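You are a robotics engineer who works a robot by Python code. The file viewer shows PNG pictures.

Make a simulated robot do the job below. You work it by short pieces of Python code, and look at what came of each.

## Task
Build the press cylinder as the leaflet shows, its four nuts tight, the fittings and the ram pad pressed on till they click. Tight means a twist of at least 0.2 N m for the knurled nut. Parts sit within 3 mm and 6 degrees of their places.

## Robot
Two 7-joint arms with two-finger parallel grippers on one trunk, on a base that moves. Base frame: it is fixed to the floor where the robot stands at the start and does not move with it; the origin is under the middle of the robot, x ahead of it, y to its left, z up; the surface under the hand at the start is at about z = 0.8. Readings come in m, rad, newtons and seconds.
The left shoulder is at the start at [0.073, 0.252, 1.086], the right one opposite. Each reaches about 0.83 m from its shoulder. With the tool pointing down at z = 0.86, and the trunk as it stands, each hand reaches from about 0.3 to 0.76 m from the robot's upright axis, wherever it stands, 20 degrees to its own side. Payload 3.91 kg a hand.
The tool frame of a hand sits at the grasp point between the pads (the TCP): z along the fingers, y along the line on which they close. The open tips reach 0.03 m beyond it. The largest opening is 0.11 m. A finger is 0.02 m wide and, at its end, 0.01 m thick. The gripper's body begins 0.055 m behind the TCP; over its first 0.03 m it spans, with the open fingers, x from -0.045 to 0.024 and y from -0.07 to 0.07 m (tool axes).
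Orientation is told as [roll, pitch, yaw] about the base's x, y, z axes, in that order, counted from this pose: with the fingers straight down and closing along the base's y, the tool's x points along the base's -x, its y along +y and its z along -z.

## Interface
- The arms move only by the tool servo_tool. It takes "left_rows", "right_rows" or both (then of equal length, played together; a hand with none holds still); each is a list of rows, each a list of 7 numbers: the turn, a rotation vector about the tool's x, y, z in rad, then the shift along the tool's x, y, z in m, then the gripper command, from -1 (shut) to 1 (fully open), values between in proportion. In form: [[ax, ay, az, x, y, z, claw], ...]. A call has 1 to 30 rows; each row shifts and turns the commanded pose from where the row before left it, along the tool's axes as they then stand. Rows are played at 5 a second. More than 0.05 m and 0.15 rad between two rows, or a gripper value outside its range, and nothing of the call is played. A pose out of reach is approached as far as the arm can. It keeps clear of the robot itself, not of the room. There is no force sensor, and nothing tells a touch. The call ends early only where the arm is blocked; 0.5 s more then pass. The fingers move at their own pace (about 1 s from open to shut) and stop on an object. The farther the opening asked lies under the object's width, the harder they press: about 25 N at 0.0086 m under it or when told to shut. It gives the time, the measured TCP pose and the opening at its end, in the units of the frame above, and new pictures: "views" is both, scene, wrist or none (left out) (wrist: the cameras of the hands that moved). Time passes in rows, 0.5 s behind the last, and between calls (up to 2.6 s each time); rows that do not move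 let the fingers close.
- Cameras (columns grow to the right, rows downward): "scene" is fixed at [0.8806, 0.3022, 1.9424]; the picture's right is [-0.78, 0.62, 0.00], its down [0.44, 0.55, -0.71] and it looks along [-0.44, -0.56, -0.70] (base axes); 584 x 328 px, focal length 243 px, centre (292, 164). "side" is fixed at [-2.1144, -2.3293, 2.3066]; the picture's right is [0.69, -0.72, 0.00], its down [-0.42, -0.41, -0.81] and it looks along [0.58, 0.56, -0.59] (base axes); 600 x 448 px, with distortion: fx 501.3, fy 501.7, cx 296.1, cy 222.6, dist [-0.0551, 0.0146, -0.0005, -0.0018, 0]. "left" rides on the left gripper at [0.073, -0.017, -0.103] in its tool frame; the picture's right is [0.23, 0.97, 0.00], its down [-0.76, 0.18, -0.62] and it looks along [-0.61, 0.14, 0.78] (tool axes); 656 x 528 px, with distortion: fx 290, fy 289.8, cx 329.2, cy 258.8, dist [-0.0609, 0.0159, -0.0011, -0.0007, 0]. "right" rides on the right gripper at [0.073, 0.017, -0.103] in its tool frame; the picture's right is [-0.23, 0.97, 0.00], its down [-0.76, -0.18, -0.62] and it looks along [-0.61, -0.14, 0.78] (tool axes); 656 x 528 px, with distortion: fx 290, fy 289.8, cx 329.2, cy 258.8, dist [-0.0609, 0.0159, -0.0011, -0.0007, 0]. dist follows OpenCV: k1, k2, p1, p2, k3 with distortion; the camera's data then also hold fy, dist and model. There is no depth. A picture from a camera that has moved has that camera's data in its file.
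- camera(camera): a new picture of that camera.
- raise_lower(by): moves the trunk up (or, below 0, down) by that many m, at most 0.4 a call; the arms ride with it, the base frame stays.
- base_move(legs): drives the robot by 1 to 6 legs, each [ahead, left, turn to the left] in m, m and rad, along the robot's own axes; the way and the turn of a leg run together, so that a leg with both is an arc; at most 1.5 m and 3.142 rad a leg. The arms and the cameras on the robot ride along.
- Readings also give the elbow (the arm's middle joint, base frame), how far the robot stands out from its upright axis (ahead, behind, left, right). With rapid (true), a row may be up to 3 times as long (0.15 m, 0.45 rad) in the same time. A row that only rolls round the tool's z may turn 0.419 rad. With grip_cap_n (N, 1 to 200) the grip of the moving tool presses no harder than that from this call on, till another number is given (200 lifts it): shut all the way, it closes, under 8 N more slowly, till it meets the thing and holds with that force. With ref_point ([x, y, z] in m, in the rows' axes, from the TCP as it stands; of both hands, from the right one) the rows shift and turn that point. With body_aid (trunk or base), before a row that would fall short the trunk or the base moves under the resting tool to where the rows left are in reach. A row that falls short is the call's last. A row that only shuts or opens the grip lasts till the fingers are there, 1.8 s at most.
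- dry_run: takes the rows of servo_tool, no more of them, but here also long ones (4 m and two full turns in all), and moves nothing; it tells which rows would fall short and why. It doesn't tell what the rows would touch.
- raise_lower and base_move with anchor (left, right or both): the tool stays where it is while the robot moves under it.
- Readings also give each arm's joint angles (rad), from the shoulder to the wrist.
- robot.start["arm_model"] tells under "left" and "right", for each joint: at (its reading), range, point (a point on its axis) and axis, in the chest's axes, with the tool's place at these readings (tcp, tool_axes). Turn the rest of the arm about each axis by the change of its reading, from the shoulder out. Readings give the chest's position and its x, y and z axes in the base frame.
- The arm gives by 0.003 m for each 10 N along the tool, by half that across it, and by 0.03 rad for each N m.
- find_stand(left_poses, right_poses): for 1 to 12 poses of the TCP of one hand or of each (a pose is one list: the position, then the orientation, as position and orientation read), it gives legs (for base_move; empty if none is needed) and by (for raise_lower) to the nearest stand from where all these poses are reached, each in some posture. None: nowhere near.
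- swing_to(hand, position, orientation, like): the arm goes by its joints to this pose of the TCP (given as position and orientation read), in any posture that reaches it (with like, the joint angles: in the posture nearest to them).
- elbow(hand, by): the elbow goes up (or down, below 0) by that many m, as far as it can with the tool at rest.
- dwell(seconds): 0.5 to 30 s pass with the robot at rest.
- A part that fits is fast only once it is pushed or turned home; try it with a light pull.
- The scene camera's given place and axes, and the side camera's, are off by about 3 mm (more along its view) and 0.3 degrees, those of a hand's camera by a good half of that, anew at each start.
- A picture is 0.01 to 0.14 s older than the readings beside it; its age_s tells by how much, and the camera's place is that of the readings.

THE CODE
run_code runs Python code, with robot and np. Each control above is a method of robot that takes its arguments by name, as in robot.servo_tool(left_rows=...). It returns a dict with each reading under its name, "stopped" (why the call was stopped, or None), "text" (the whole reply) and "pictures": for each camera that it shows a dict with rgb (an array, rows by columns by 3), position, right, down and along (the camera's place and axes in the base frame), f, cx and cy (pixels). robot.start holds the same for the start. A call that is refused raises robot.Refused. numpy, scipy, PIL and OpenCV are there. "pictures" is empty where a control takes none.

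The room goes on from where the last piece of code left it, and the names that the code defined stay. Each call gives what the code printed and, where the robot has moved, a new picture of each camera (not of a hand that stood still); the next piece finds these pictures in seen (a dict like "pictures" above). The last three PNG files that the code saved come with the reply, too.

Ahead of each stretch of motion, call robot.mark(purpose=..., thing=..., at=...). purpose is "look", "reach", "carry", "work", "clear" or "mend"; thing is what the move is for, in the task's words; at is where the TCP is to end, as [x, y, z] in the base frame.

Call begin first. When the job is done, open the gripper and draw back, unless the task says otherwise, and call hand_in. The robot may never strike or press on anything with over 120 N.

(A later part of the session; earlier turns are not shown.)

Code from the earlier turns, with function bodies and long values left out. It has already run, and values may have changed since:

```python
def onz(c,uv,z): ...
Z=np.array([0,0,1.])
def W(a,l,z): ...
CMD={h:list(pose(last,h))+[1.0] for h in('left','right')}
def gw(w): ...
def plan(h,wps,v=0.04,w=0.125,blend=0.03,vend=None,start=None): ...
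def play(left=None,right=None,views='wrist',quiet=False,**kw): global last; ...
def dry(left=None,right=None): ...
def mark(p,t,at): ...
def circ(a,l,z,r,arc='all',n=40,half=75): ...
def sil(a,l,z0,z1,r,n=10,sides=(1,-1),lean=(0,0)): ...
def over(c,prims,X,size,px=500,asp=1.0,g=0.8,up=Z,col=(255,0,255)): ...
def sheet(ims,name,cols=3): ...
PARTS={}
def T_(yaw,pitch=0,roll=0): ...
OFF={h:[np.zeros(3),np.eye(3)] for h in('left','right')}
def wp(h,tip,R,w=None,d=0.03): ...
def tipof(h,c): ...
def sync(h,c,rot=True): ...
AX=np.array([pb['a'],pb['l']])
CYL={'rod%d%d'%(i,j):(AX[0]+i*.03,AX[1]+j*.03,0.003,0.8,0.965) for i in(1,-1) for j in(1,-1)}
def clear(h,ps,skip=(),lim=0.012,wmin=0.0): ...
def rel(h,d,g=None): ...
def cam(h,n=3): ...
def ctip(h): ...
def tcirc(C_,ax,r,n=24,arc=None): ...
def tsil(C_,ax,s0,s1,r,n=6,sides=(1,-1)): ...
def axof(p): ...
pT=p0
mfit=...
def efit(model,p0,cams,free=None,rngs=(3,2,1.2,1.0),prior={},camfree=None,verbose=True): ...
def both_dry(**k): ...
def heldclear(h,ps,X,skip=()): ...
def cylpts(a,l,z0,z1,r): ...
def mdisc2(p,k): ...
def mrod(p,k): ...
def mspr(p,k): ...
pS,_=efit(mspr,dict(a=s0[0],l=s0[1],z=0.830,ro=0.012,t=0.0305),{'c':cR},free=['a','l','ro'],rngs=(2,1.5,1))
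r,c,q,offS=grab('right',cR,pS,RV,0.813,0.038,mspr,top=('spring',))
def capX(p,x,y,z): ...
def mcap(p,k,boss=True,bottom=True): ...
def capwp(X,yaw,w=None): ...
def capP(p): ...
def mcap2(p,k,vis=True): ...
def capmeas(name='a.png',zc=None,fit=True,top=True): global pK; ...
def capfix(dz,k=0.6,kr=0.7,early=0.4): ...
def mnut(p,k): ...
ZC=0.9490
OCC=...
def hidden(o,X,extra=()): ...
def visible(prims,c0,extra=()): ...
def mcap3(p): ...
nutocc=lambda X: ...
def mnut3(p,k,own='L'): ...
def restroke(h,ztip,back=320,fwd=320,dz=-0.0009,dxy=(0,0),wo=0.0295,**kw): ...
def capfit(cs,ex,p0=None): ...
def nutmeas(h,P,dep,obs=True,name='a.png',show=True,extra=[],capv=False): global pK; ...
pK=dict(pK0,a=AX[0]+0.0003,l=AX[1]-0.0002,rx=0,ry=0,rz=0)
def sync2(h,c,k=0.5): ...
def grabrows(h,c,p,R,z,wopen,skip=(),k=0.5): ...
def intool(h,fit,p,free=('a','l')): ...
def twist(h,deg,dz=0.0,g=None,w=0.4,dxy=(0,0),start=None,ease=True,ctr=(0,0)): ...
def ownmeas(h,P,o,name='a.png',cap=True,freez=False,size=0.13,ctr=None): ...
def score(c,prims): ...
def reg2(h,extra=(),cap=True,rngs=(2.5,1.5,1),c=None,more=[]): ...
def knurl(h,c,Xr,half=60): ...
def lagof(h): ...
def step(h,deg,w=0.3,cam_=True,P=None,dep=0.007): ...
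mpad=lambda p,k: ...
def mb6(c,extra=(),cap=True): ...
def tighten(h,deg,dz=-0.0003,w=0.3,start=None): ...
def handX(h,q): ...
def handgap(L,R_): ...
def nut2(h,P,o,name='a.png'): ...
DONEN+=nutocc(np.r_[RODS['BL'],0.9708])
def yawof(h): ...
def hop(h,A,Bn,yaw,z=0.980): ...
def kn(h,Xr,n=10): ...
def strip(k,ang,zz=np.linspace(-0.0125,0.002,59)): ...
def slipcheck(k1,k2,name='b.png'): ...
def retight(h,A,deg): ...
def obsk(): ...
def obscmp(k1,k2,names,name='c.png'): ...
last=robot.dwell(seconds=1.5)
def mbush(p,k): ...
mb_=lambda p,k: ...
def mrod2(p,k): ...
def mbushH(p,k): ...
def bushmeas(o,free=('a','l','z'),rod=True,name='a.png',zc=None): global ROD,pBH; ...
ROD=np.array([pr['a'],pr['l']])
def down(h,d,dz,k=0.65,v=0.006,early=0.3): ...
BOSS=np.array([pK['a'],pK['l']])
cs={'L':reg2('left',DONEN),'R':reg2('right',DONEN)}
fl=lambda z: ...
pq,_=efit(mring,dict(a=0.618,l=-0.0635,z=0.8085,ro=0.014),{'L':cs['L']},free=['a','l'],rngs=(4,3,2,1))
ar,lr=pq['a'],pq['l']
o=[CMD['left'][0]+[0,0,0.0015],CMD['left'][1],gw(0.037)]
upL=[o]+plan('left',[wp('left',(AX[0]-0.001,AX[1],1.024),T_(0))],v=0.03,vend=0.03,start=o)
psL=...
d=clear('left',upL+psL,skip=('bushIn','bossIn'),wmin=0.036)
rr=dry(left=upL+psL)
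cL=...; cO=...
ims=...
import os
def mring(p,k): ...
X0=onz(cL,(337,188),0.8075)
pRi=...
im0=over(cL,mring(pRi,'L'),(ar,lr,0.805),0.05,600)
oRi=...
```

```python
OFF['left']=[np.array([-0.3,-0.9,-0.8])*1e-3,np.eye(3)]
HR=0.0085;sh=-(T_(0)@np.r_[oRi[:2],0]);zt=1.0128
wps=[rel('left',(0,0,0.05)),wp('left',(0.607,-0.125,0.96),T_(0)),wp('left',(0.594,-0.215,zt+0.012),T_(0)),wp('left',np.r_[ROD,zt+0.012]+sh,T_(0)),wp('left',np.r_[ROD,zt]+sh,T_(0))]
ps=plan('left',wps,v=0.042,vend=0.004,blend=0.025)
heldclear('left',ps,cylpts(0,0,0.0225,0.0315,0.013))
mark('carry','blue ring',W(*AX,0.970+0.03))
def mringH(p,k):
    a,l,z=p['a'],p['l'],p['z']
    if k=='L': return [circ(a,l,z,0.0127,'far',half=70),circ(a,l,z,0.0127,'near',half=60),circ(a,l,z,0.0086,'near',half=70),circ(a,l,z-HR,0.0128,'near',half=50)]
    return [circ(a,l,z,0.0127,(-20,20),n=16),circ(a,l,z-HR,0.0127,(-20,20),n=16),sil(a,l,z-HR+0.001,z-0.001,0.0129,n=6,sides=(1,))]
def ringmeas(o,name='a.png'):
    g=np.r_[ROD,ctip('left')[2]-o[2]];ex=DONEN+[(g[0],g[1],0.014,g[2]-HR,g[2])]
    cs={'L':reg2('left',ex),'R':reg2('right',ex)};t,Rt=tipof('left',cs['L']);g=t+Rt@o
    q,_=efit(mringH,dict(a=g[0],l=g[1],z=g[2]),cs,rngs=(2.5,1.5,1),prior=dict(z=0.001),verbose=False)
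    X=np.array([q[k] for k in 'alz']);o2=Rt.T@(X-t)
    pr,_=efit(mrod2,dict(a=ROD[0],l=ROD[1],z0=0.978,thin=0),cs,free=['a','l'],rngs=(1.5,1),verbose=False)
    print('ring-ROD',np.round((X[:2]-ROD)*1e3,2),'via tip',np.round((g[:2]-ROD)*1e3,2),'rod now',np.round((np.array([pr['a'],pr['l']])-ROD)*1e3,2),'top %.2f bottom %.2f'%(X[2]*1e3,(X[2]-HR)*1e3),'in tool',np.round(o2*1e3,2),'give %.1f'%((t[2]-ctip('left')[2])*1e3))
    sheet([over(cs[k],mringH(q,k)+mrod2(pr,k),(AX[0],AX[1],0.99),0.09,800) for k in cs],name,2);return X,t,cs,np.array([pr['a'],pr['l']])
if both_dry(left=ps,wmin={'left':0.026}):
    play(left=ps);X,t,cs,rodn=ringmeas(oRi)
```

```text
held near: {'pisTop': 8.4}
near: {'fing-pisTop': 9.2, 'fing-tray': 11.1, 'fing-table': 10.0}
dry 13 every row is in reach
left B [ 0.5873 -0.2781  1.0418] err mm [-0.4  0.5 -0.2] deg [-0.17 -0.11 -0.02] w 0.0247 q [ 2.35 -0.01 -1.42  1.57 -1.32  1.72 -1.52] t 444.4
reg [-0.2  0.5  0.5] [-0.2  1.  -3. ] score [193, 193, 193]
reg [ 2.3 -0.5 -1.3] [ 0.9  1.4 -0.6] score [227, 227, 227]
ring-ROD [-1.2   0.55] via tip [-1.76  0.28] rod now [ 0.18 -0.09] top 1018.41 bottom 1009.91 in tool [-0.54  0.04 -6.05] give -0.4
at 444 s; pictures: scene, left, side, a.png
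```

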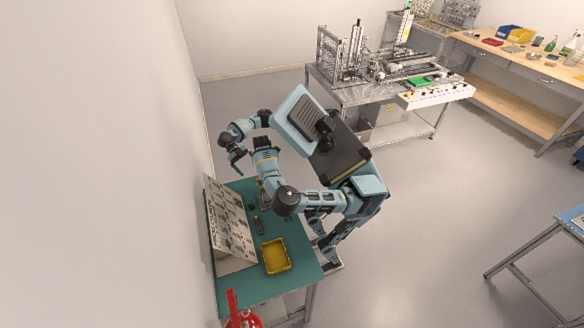

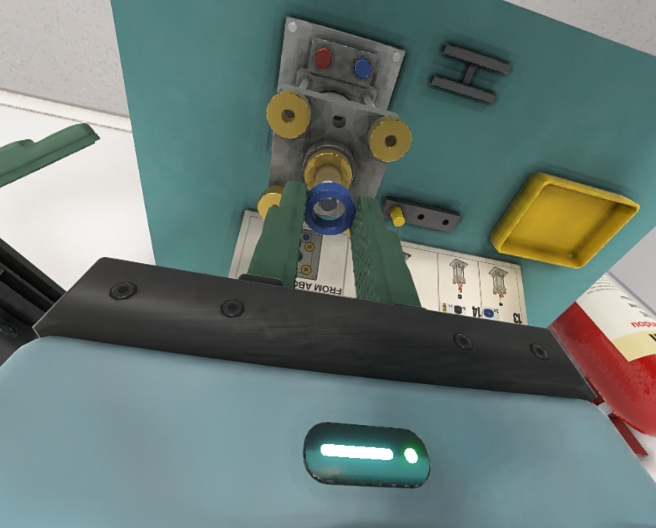

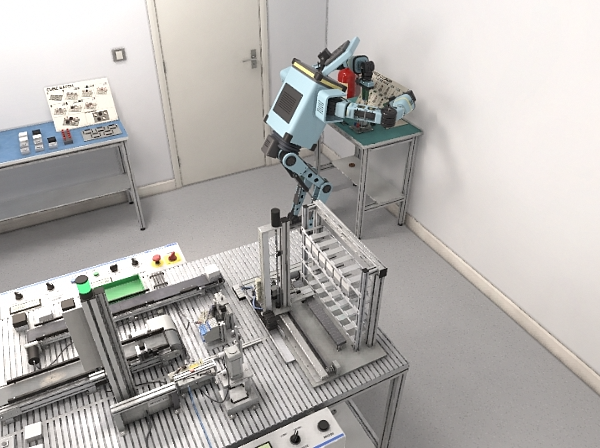

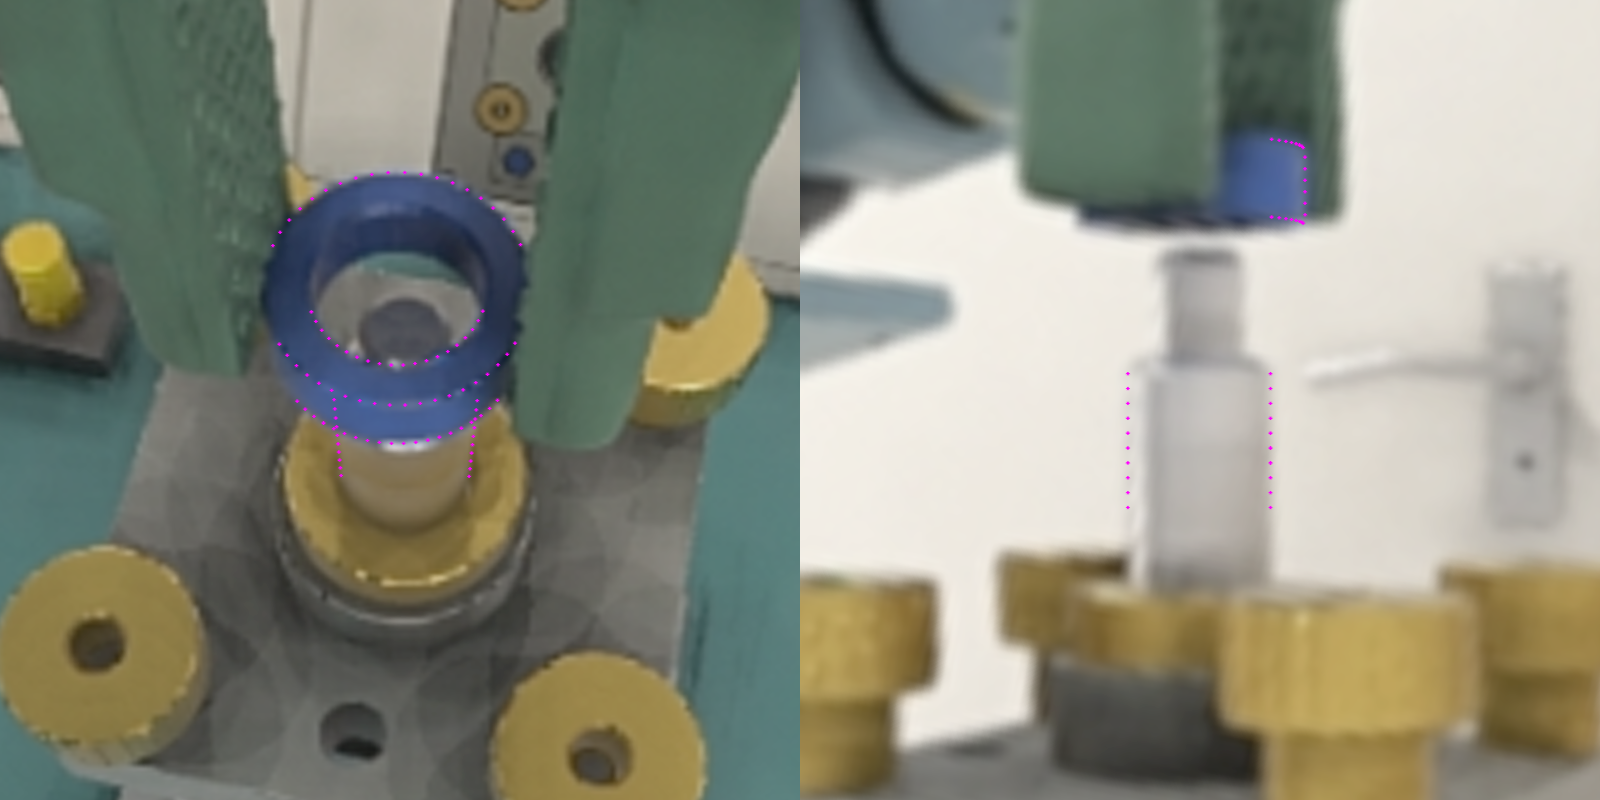

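```python
ROD=ROD+np.array([0.00018,-0.00005]);oR2=np.array([-0.45,-0.05,-6.3])*1e-3
sync('left',cs['L'],rot=False)
down('left',X[:2]-ROD,0.9980-(X[2]-HR),k=0.7)
X,t,cs,rodn=ringmeas(oR2)
if np.hypot(*(X[:2]-ROD))<0.0013:
    sync('left',cs['L'],rot=False)
    down('left',X[:2]-ROD,-0.008,k=0.55,v=0.003,early=0.2)
    X,t,cs,rodn=ringmeas(oR2)
```

```text
left tip [ 586.27 -277.49 1012.37] off mm [ 1.46 -1.15 -0.37] rot deg [ 0.22  0.05 -0.03]
left B [ 0.5899 -0.2785  1.0299] err mm [ 1.2  0.6 -0.2] deg [-0.17 -0.11  0.09] w 0.0247 q [ 2.34 -0.   -1.43  1.58 -1.34  1.7  -1.52] t 445.5
reg [-0.6  1.1  0.7] [-2.6  0.4 -0.7] score [191, 191, 190]
reg [ 2.2 -0.5 -1.3] [ 0.9  0.9 -0.6] score [228, 227, 228]
ring-ROD [1.14 0.57] via tip [1.31 0.47] rod now [-0.14 -0.1 ] top 1006.42 bottom 997.92 in tool [-0.28  0.05 -6.47] give -0.5
left tip [ 589.04 -277.53  999.95] off mm [-0.35 -1.53  0.14] rot deg [ 0.25  0.02 -0.07]
left B [ 0.5886 -0.2787  1.0216] err mm [ 0.6  0.7 -0.5] deg [-0.23 -0.17 -0.08] w 0.0247 q [ 2.32 -0.   -1.44  1.59 -1.35  1.69 -1.51] t 446.6
reg [0.4 0.6 1. ] [ 0.2  1.9 -2.5] score [184, 184, 184]
reg [ 2.2 -0.4 -1.2] [ 0.9  0.5 -0.6] score [227, 227, 227]
ring-ROD [0.28 0.11] via tip [ 0.17 -0.2 ] rod now [-0.09 -0.22] top 998.00 bottom 989.50 in tool [-0.56  0.26 -6.07] give -0.0
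at 447 s; pictures: scene, left, side, a.png
```

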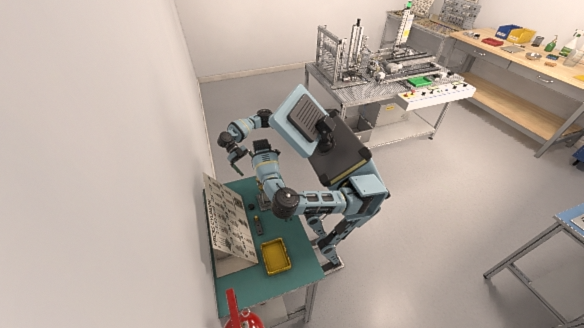

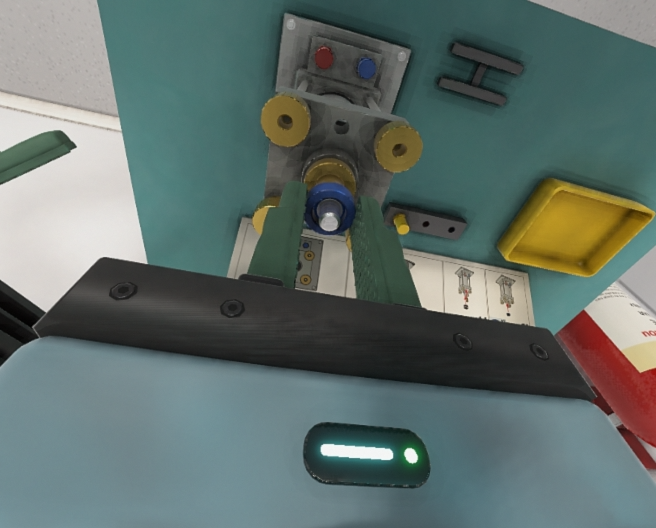

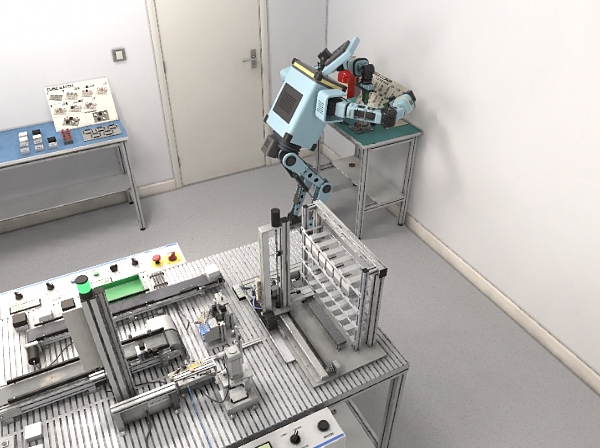

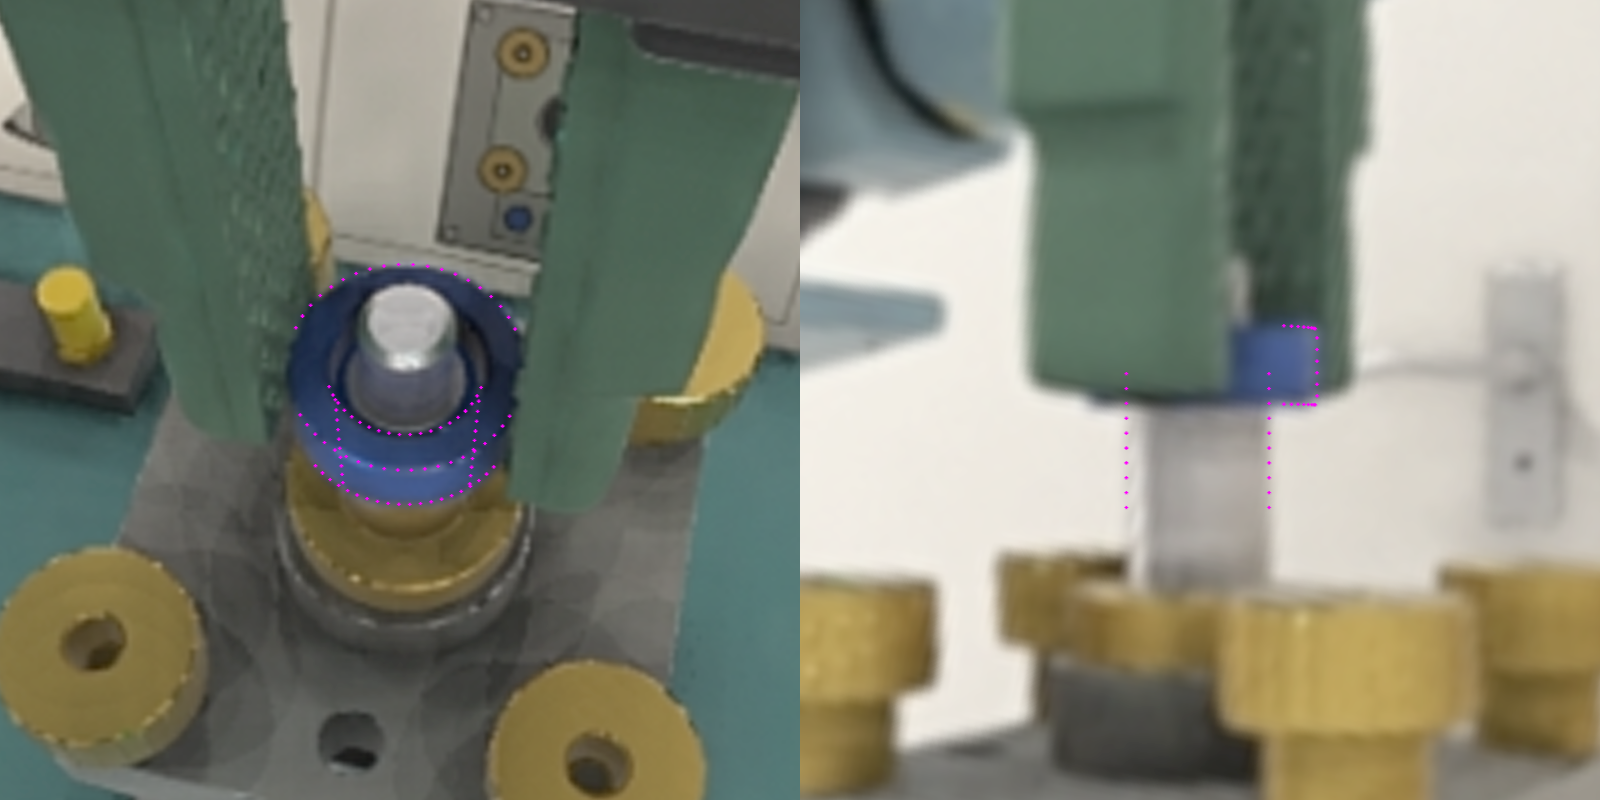

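```python
play(left=plan('left',[rel('left',(-0.0001,0,0.9685-(X[2]-HR)))],v=0.007,vend=0.002))
cs={'L':reg2('left',DONEN),'R':reg2('right',DONEN)};t,Rt=tipof('left',cs['L']);print('tip',np.round((t-np.r_[AX,0])*1e3,2),'give %.1f'%((t[2]-ctip('left')[2])*1e3))
CYL['ringIn']=(*BOSS,0.013,0.96,0.9775);OCC.append((*BOSS,0.0126,0.969,0.977))
print(PARTS['fY'],pT)
af,lf=CYL['fY'][:2]
pq,_=efit(mfit,dict(a=0.6775,l=-0.1686,z=0.8384),{'L':cs['L']},free=['a','l'],rngs=(4,3,2,1));af,lf=pq['a'],pq['l']
if t[2]<0.973:
    o=[CMD['left'][0]+[0,0,0.0005],CMD['left'][1],gw(0.033)]
    upL=[o]+plan('left',[wp('left',(AX[0]-0.001,AX[1],1.024),T_(0))],v=0.03,vend=0.03,start=o)
    psL=plan('left',[wp('left',(0.625,-0.215,1.022),T_(0)),wp('left',(af-0.004,lf,0.94),T_(0),0.027),wp('left',(af,lf,0.885),T_(0)),wp('left',(af,lf,0.856),T_(0))],v=0.04,start=upL[-1])
    d=clear('left',upL+psL,skip=('bushIn','bossIn','ringIn'),wmin=0.027);rr=dry(left=upL+psL)
    if 'every row is in reach' in rr and d>0.002:
        mark('clear','blue ring',W(*AX,1.054));play(left=upL,views='none',quiet=True)
        mark('reach','yellow fitting',W(af,lf,0.8284+0.03));play(left=psL)
        cL=cam('left');print(tipof('left',cL)[0]);cO=reg2('right',DONEN)
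        pF,_=efit(mfit,dict(a=af,l=lf,z=0.8384),{'L':cL},free=['a','l'],rngs=(5,3,2,1))
        sheet([over(cL,mfit(pF,'L'),(af,lf,0.828),0.05,600),over(cO,fl(0.969)+[circ(*BOSS,0.9775,0.013)],(AX[0],AX[1],0.975),0.09,600),over(cO,[],(af,lf,0.828),0.06,600)],'e.png',3)
```

```text
left B [ 0.5891 -0.279   1.0006] err mm [ 1.1  0.4 -0.5] deg [-0.23 -0.06  0.15] w 0.0247 q [ 2.29 -0.   -1.47  1.6  -1.38  1.66 -1.51] t 448.1
reg [0.1 2.2 1. ] [-2.7  2.2 -2.2] score [183, 183, 183]
reg [ 2.6 -0.6 -1.3] [0.8 1.6 0. ] score [223, 223, 223]
tip [  0.56  -0.83 971.77] give 0.8
{'a': np.float64(0.6775019399677256), 'l': np.float64(-0.1686203877977896), 'z': np.float64(0.8384376520908183), 'r': np.float64(0.0069334815872388765)} {'a': np.float64(0.5339728483125139), 'l': np.float64(-0.2592786424093918), 'z': np.float64(0.8385206807416947), 'ta': 0, 'tl': np.float64(-9.08194591002401e-05), 's': np.float64(0.010289143704884261)}
a=677.53(0.13) l=-168.56(0.15) | med px 0.14
near: {'fing-pisIn': 5.3, 'fing-pisTop': 8.3, 'fing-nFL': 8.1, 'fing-nBR': 7.5, 'fing-nFR': 8.0, 'fing-nBL': 7.6}
dry 13 every row is in reach
left B [ 0.6799 -0.1682  0.8852] err mm [ 2.7  1.9 -0.9] deg [-0.29  0.11  0.04] w 0.0269 q [ 2.09  0.29 -1.6   1.62 -1.58  1.53 -1.8 ] t 451.7
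[ 0.6799 -0.168   0.855 ]
reg [ 2.3 -0.3 -1.3] [ 0.1  1.7 -0.2] score [225, 225, 225]
a=678.83(0.08) l=-169.07(0.08) | med px 0.15
at 452 s; pictures: scene, left, side, e.png
```

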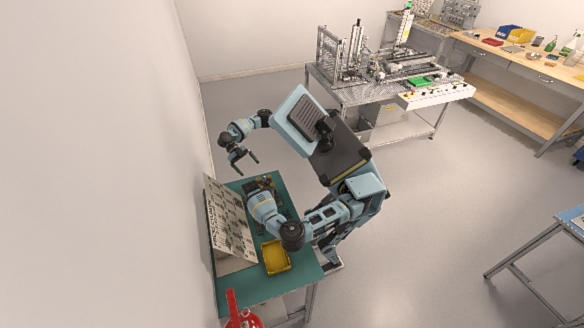

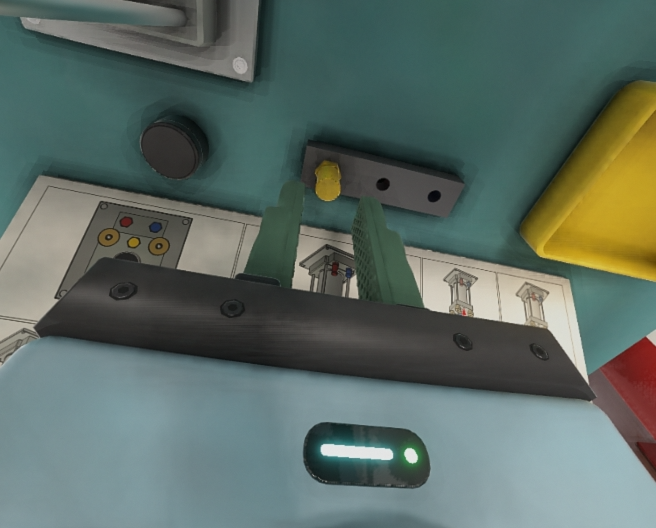

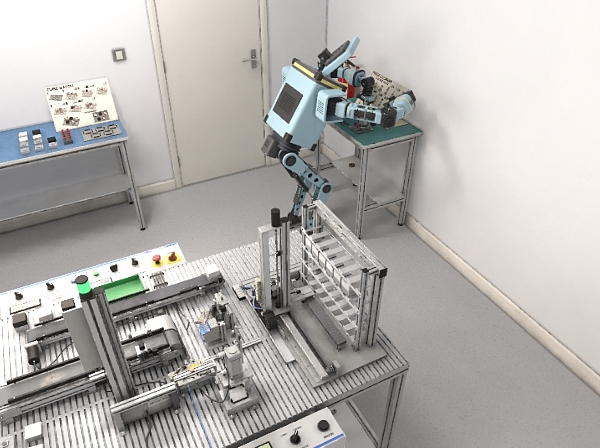

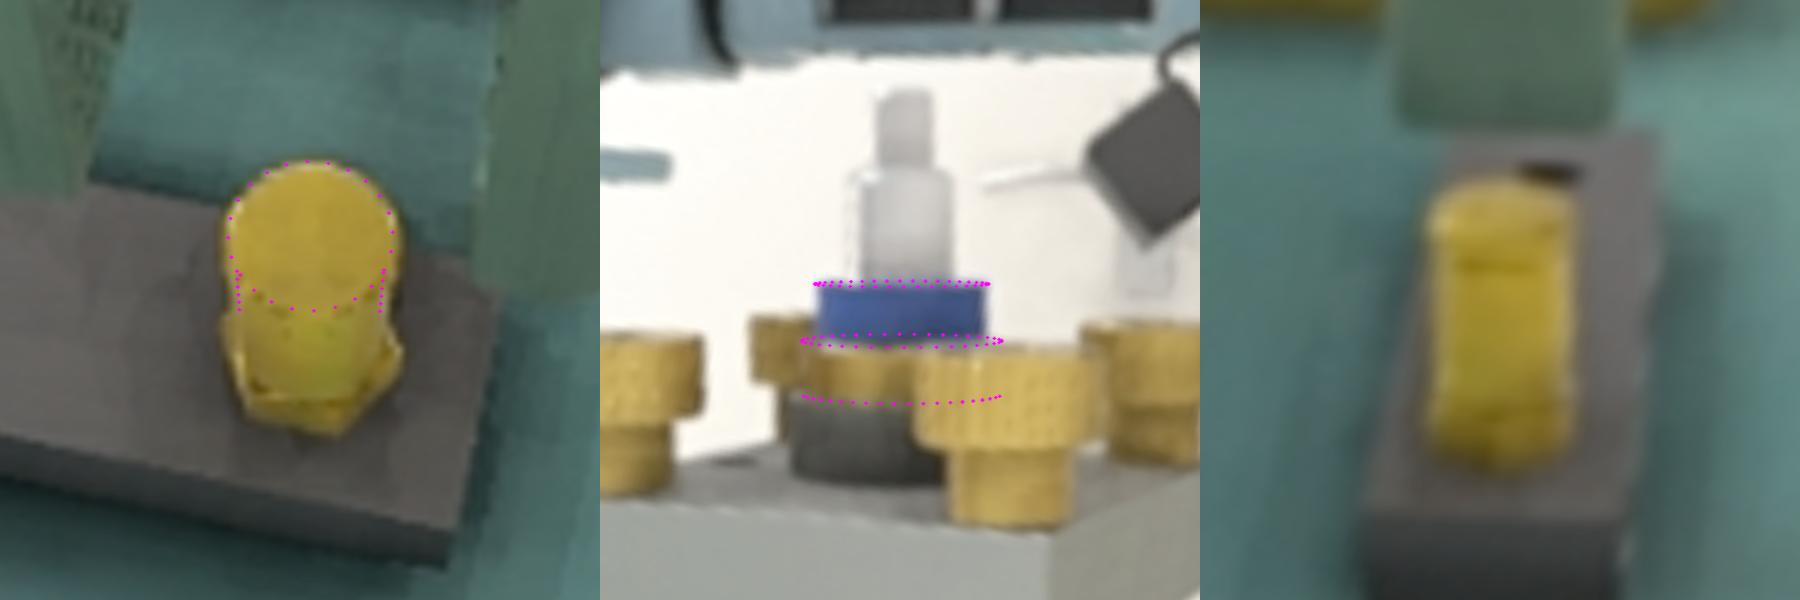

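```python
mfit2=lambda p,k:[circ(p['a'],p['l'],p['z'],p['r'],'far',half=100,n=48),circ(p['a'],p['l'],p['z'],p['r'],'near',half=60)]
pF,_=efit(mfit2,dict(pF,r=0.0069),{'L':cL},free=['a','l','r'],rngs=(1.5,1),prior=dict(r=2e-4))
gl=grabrows('left',cL,pF,T_(0),0.8276,0.023,('fY',),k=0.5)
play(left=gl+[[gl[-1][0],gl[-1][1],-1.0]])
cG,qF,oF=intool('left',mfit2,pF);cO=reg2('right',DONEN)
sheet([over(cG,mfit2(qF,'L'),(qF['a'],qF['l'],0.828),0.05,600),over(cO,[],(af,lf,0.828),0.06,600)],'a.png',2)
```

```text
a=678.77(0.06) l=-169.11(0.06) r=6.57(0.04) | med px 0.18
left OFF [-1.37 -1.36  0.62] rot deg [ 0.36 -0.04 -0.13]
near: {}
left B [ 0.6772 -0.1694  0.8567] err mm [-0.2  1.  -1.5] deg [-0.29  0.11  0.04] w 0.0125 q [ 2.05  0.28 -1.63  1.62 -1.63  1.5  -1.79] t 453.4
left tip [ 677.8 -168.9  827.1] in tool [ -0.74  -1.02 -11.35] tilt [-0.05 -0.3 ]
reg [ 2.2 -0.1 -0.9] [-1.6  1.  -0.6] score [223, 223, 223]
at 453 s; pictures: scene, left, side, a.png
```

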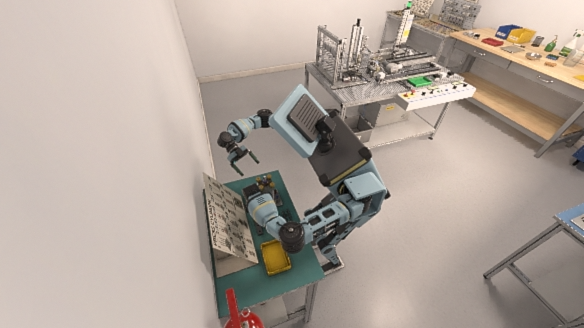

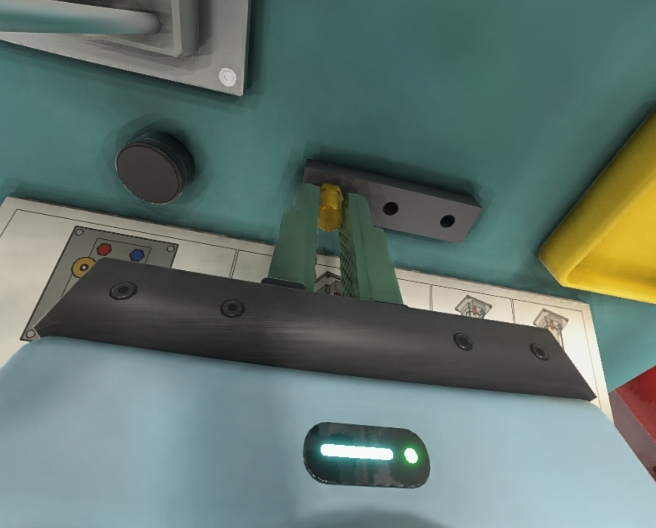

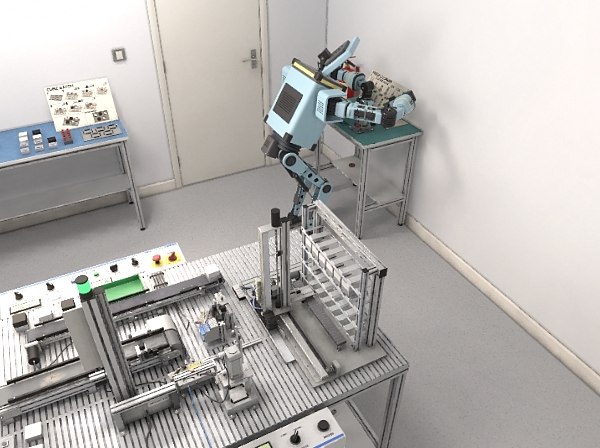

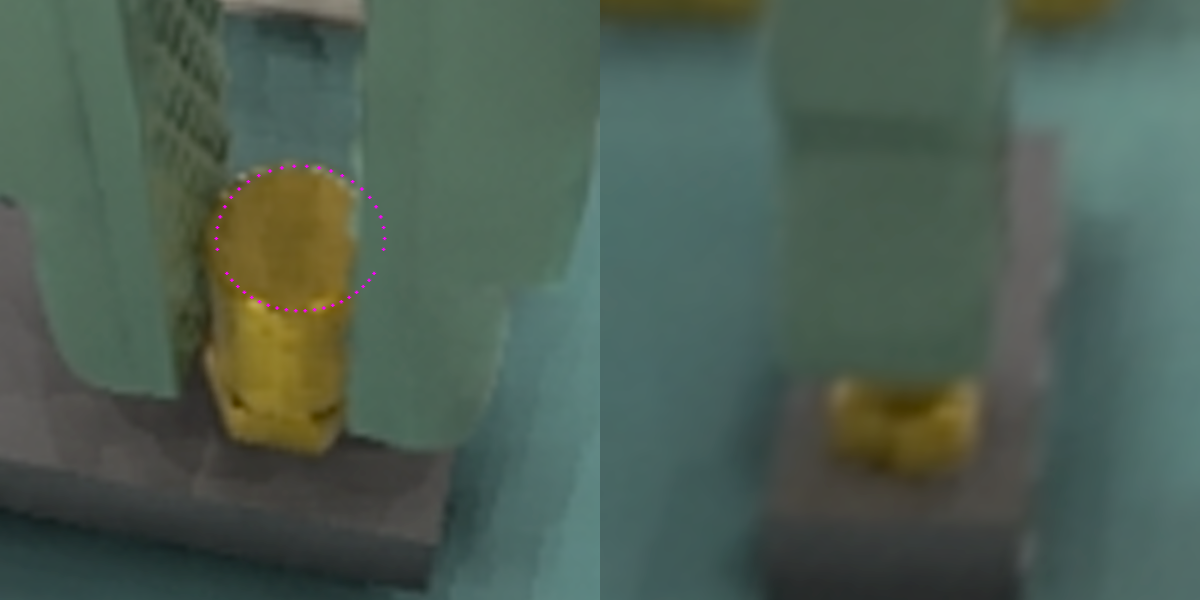

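```python
hp=lambda q,k:[circ(q['a'],q['l'],q['z'],q['r'],'near',n=36,half=110),circ(q['a'],q['l'],q['z'],q['r'],'far',n=20,half=60)]
ph,_=efit(hp,dict(a=pK['a']-0.029,l=pK['l'],z=ZC,r=0.004),{'L':cs['L']},free=['a','l','r'],rngs=(1.5,1))
PORT=np.array([ph['a'],ph['l'],ZC]);print('port-AX',(PORT[:2]-AX)*1e3)
del CYL['fY'];oF=np.array([-0.74,-0.1,-11.35])*1e-3
OFF['left']=[np.array([0.3,-1.0,-0.3])*1e-3,np.eye(3)]
sh=-(T_(0)@np.r_[oF[:2],0])
wps=[rel('left',(0,0,0.035)),wp('left',(0.65,-0.172,0.96),T_(0)),wp('left',(0.585,-0.20,1.008),T_(0)),wp('left',(0.555,-0.24,1.008),T_(0)),wp('left',np.r_[PORT[:2],1.006]+sh,T_(0)),wp('left',np.r_[PORT[:2],0.977]+sh,T_(0))]
ps=plan('left',[wps[0]],v=0.012,vend=0.012);ps+=plan('left',wps[1:],v=0.035,vend=0.004,blend=0.015,start=ps[-1])
Xf=np.vstack([cylpts(0,0,0.0186,0.043,0.0075),cylpts(0,0,0.043,0.0533,0.0035)])
heldclear('left',ps,Xf);print(len(ps))
mark('carry','yellow fitting',W(PORT[0],PORT[1],0.9625+0.03))
if both_dry(left=ps,wmin={'left':0.013}):
    play(left=ps)
    cs={'L':reg2('left',DONEN),'R':reg2('right',DONEN)};t,Rt=tipof('left',cs['L']);print('tip-port',np.round((t-PORT)*1e3,2),'give %.1f'%((t[2]-ctip('left')[2])*1e3))
    sheet([over(cs[k],hp(ph,k),PORT+[0,0,0.014],0.06,800) for k in cs],'a.png',2)
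```

```text
a=558.99(0.06) l=-277.80(0.06) r=4.38(0.04) | med px 0.11
port-AX [-29.0765  -0.3133]
held near: {'pisIn': 14.4, 'capIn': 4.7, 'bossIn': 6.1, 'nFL': 10.2, 'nFR': 9.8, 'bushIn': 7.7, 'ringIn': 9.7}
17
near: {'fing-nFL': 5.7, 'fing-nFR': 5.6, 'fing-bushIn': 10.1, 'fing-ringIn': 8.1}
dry 17 every row is in reach
left B [ 0.5599 -0.2783  1.0054] err mm [ 1.4  0.4 -1.3] deg [-0.29  0.11  0.04] w 0.0125 q [ 2.32  0.   -1.46  1.7  -1.34  1.65 -1.41] t 457.2
reg [-0.9  1.7  1.7] [ 1.   2.1 -1.7] score [176, 176, 176]
reg [ 2.2 -0.2 -1. ] [0.  0.1 0. ] score [211, 211, 210]
tip-port [-0.59  1.04 26.69] give -1.3
at 457 s; pictures: scene, left, side, a.png
```

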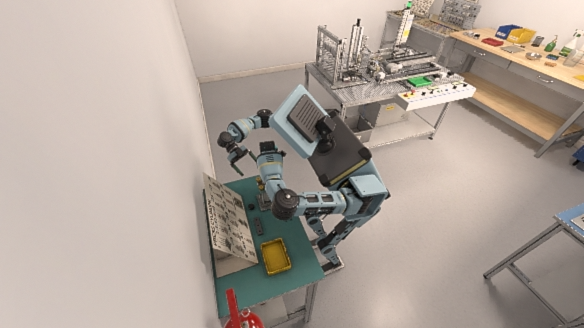

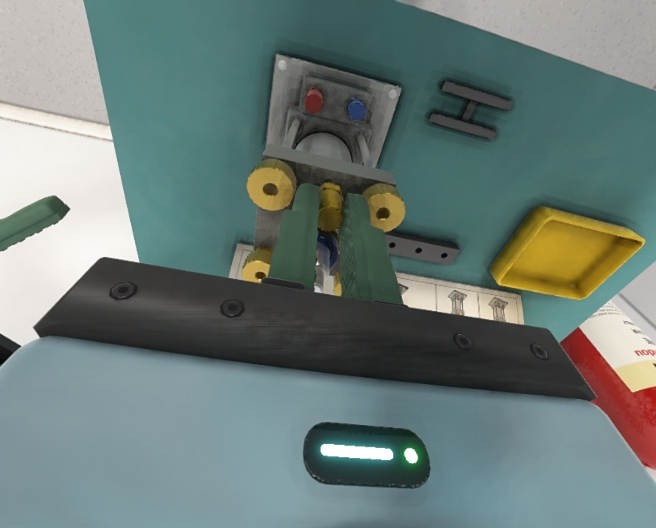

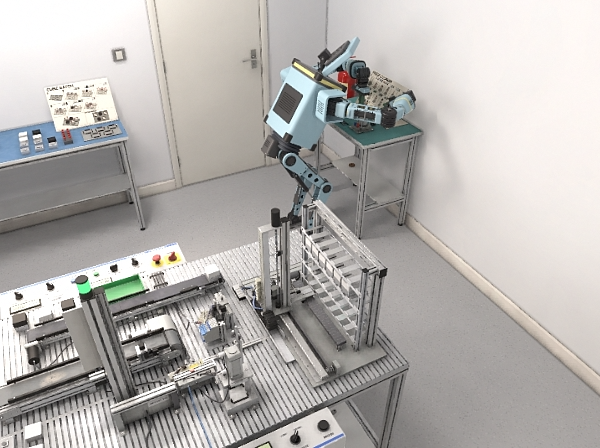

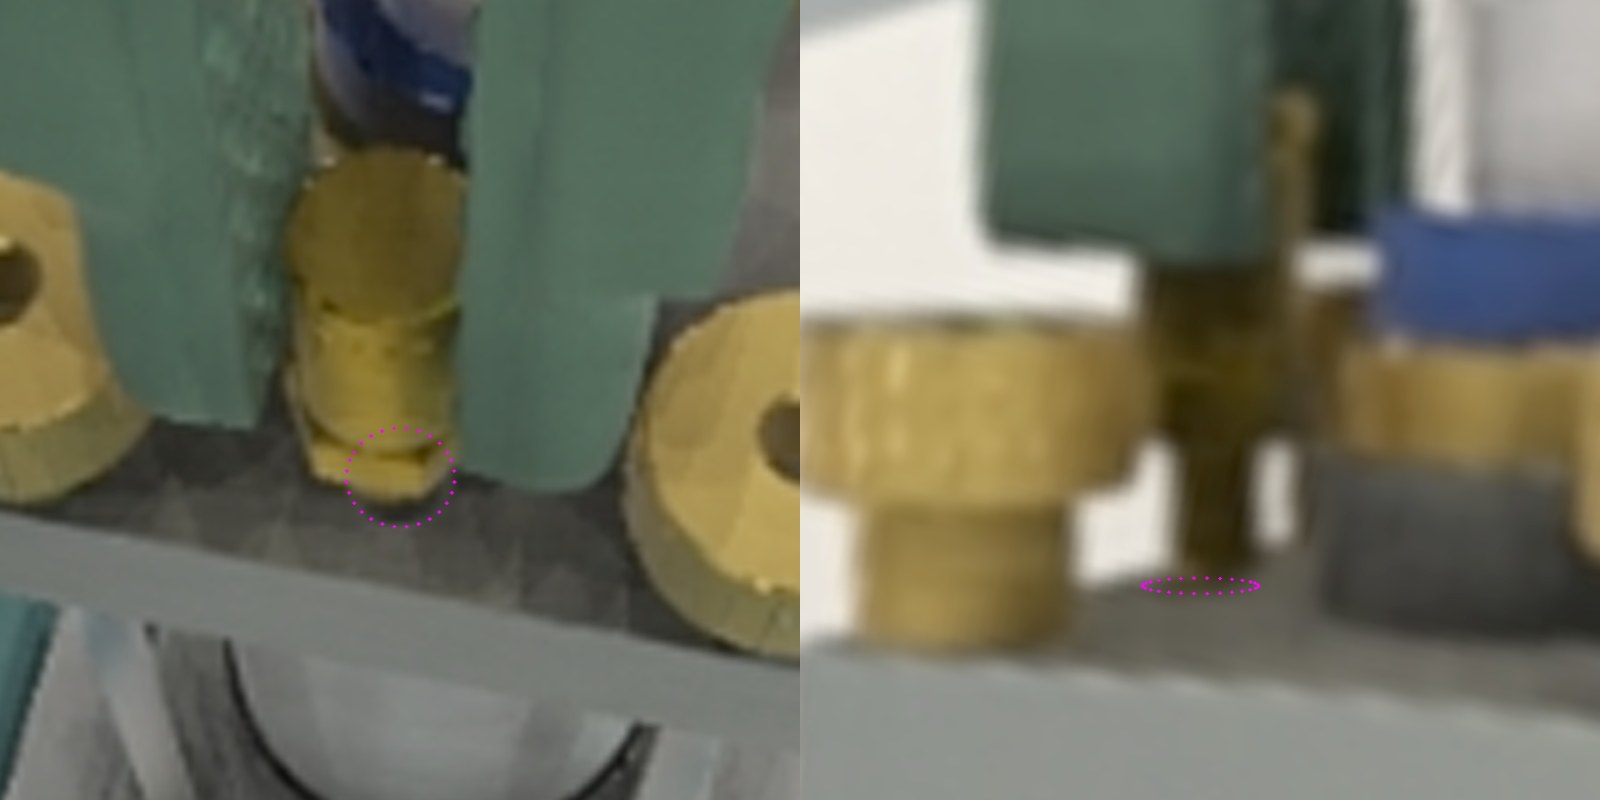

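```python
LF=0.0355
def mstem(p,k):
    ax=axof(p);C_=np.array([p['a'],p['l'],p['z']])
    if k=='R':
        s0=max(0.002,ZC+0.0028-p['z'])
        return [tsil(C_,ax,s0,max(s0+0.001,0.0075),p['rs'],8),tsil(C_,ax,0.0205,0.023,0.0062,4)]
    return [tcirc(C_+ax*p['L'],ax,0.0067,16,(-180-50,-180+50)),tcirc(C_+ax*p['L'],ax,0.0067,8,(-125,-70)),tcirc(C_,ax,p['rs'],8,(-40,40))]
def stemmeas(name='a.png',free=('a','l'),zoff=None):
    global pS
    cs={'L':reg2('left',DONEN),'R':reg2('right',DONEN)};t,Rt=tipof('left',cs['L']);g=t+offS
    c2={k:dict(c,mask=None) for k,c in cs.items()}
    q,_=efit(mstem,dict(pS,a=g[0],l=g[1],z=g[2]),c2,free=list(free),rngs=(2,1.5,1),prior=dict(z=0.001,ta=0.001,tl=0.0003,L=0.001,rs=0.0004),verbose=len(free)>2);pS=q
    X=np.array([q[k] for k in 'alz']);print('stem-port',np.round((X-PORT)*1e3,2),'tip-port',np.round((t-PORT)*1e3,2),'off',np.round((X-t)*1e3,2),'give %.1f'%((t[2]-ctip('left')[2])*1e3),'tilt',np.round(np.degrees([q['ta']*20,q['tl']*20]),1))
    sheet([over(c2[k],mstem(q,k)+hp(ph,k),PORT+[0,0,0.014],0.05,800) for k in c2],name,2);return X,t,cs
offS=np.array([0.0012,-0.0001,-0.0250]);pS=dict(ta=0,tl=0,rs=0.003,L=LF)
X,t,cs=stemmeas(free=('a','l','z','rs','L','ta'))
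```

```text
reg [-0.9  1.7  1.7] [ 1.   2.2 -1.7] score [175, 175, 175]
reg [ 2.  -0.3 -0.9] [-0.3 -0.  -0.6] score [210, 210, 210]
a=559.67(0.12) l=-276.99(0.08) z=950.19(0.32) rs=3.30(0.07) L=35.45(0.44) ta=0.35(0.37) | med px 0.09
stem-port [0.67 0.81 1.19] tip-port [-0.58  1.05 26.67] off [  1.25  -0.25 -25.48] give -1.3 tilt [0.4 0. ]
at 457 s; pictures: a.png
```

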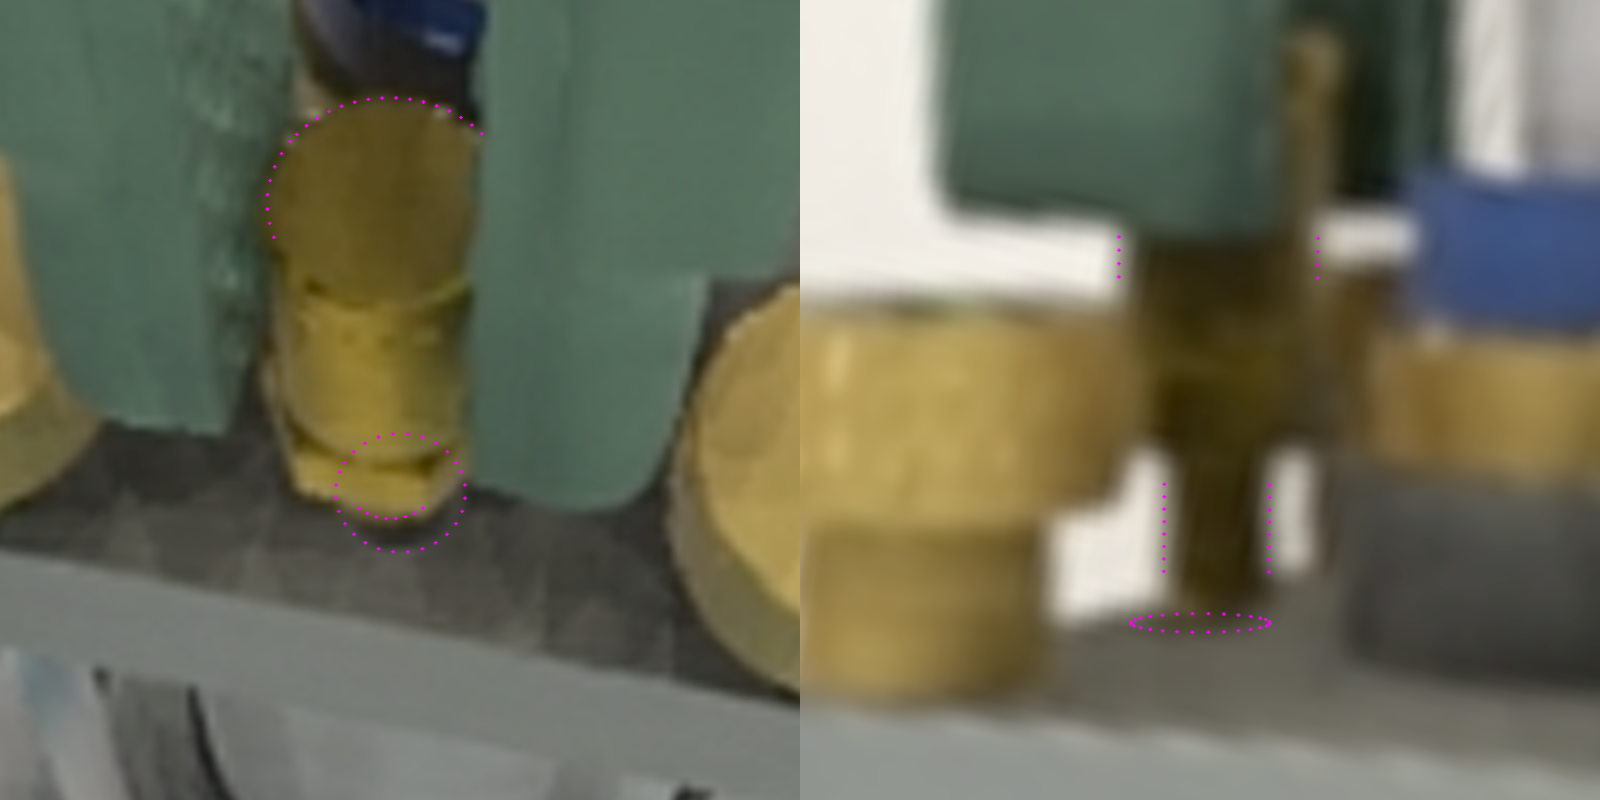

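```python
offS=X-t
sync('left',cs['L'],rot=False)
play(left=plan('left',[rel('left',(-0.0004,-0.0005,0.0))],v=0.003,vend=0.002))
X,t,cs=stemmeas()
```

```text
left tip [ 558.41 -276.75  975.67] off mm [ 0.14 -1.95  1.03] rot deg [ 0.3  -0.11 -0.01]
left B [ 0.5577 -0.2781  1.0051] err mm [-0.4  1.1 -1.6] deg [-0.29  0.11  0.04] w 0.0125 q [ 2.32  0.   -1.46  1.7  -1.34  1.65 -1.41] t 457.7
reg [-0.7  1.9  0.4] [-1.2  3.1 -1.5] score [167, 167, 167]
reg [ 2.2 -0.2 -1. ] [-0.  -0.1 -0.3] score [213, 213, 213]
stem-port [ 0.28 -0.06  1.04] tip-port [-0.99  0.23 26.52] off [  1.27  -0.29 -25.48] give -0.1 tilt [0.4 0. ]
at 458 s; pictures: scene, side, a.png
```

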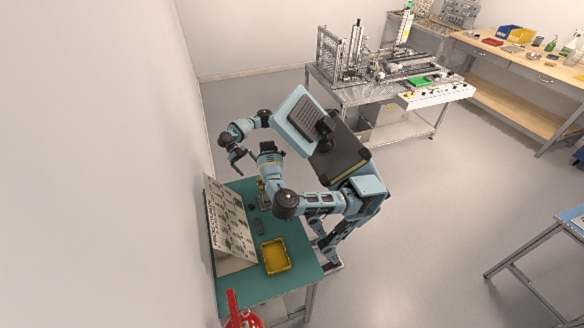

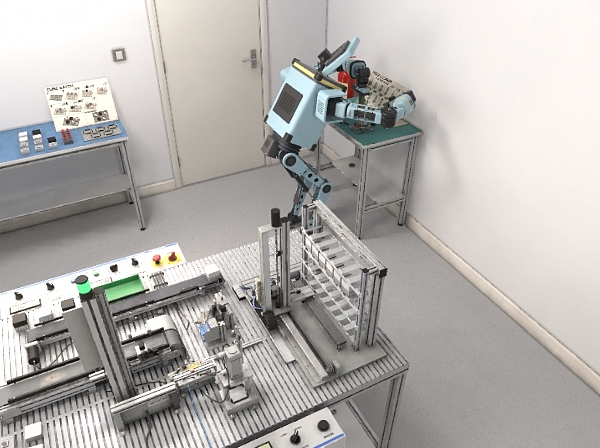

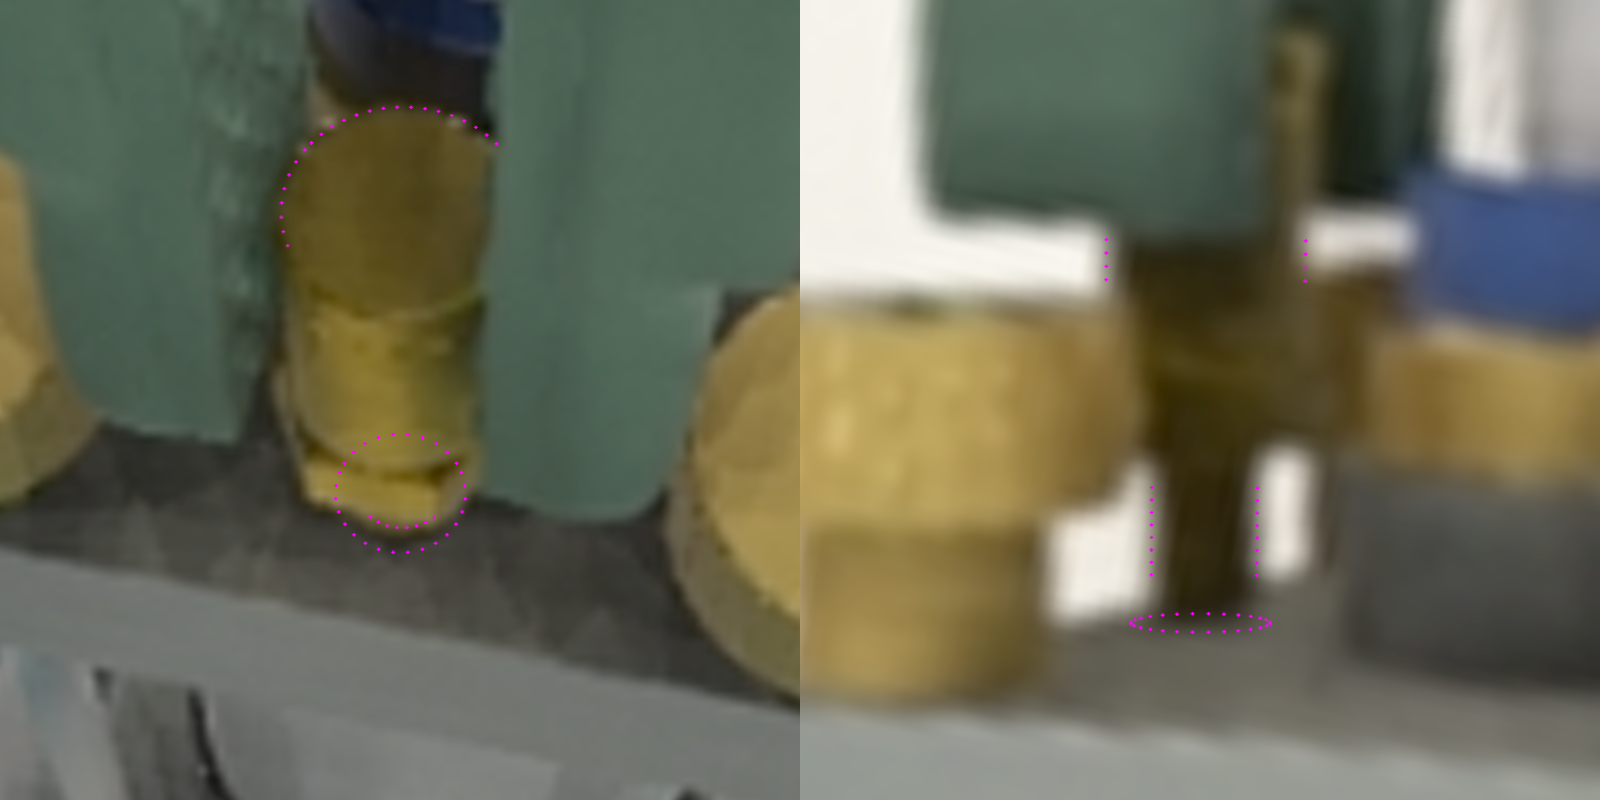

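```python
def fitprobe(name='a.png'):
    cs={'L':reg2('left',DONEN),'R':reg2('right',DONEN)};t,Rt=tipof('left',cs['L']);g=t+offS+[0,0,pS['L']]
    c2={k:dict(c,mask=None) for k,c in cs.items()}
    m=lambda p,k:[tcirc(np.array([p['a'],p['l'],p['z']]),Z,0.0067,16,(-230,-130)),tcirc(np.array([p['a'],p['l'],p['z']]),Z,0.0067,8,(-125,-70))]
    q,_=efit(m,dict(a=g[0],l=g[1],z=g[2]),{'L':c2['L']},free=['l','z'],rngs=(3,2,1.5,1),verbose=False)
    print('tip-port',np.round((t-PORT)*1e3,2),'stem end via tip %.2f'%((t+offS-PORT)[2]*1e3),'slid %.2f'%((q['z']-g[2])*1e3),'give %.1f'%((t[2]-ctip('left')[2])*1e3),'w',last['left_grip_width'])
    sheet([over(c2[k],m(q,k)+hp(ph,k),PORT+[0,0,0.014],0.05,800) for k in c2],name,2);return t,cs
play(left=plan('left',[rel('left',(-0.0001,0,-0.0045))],v=0.002,vend=0.0015))
t,cs=fitprobe('b.png')
if (t+offS-PORT)[2]<-0.002:
    play(left=plan('left',[rel('left',(0,0,-0.004))],v=0.002,vend=0.0015))
    t,cs=fitprobe()
```

```text
left B [ 0.5579 -0.2784  1.0022] err mm [-0.1  0.8  0. ] deg [-0.34  0.11  0.04] w 0.0125 q [ 2.31 -0.   -1.46  1.7  -1.35  1.64 -1.42] t 458.7
reg [0.1 0.7 0.6] [ 0.  2. -2.] score [170, 170, 170]
reg [ 2.5 -0.3 -1.4] [0.8 1.6 0.1] score [220, 220, 220]
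tip-port [-0.57 -0.81 25.02] stem end via tip -0.46 slid 0.29 give 2.8 w 0.0125
at 459 s; pictures: scene, side, b.png
```

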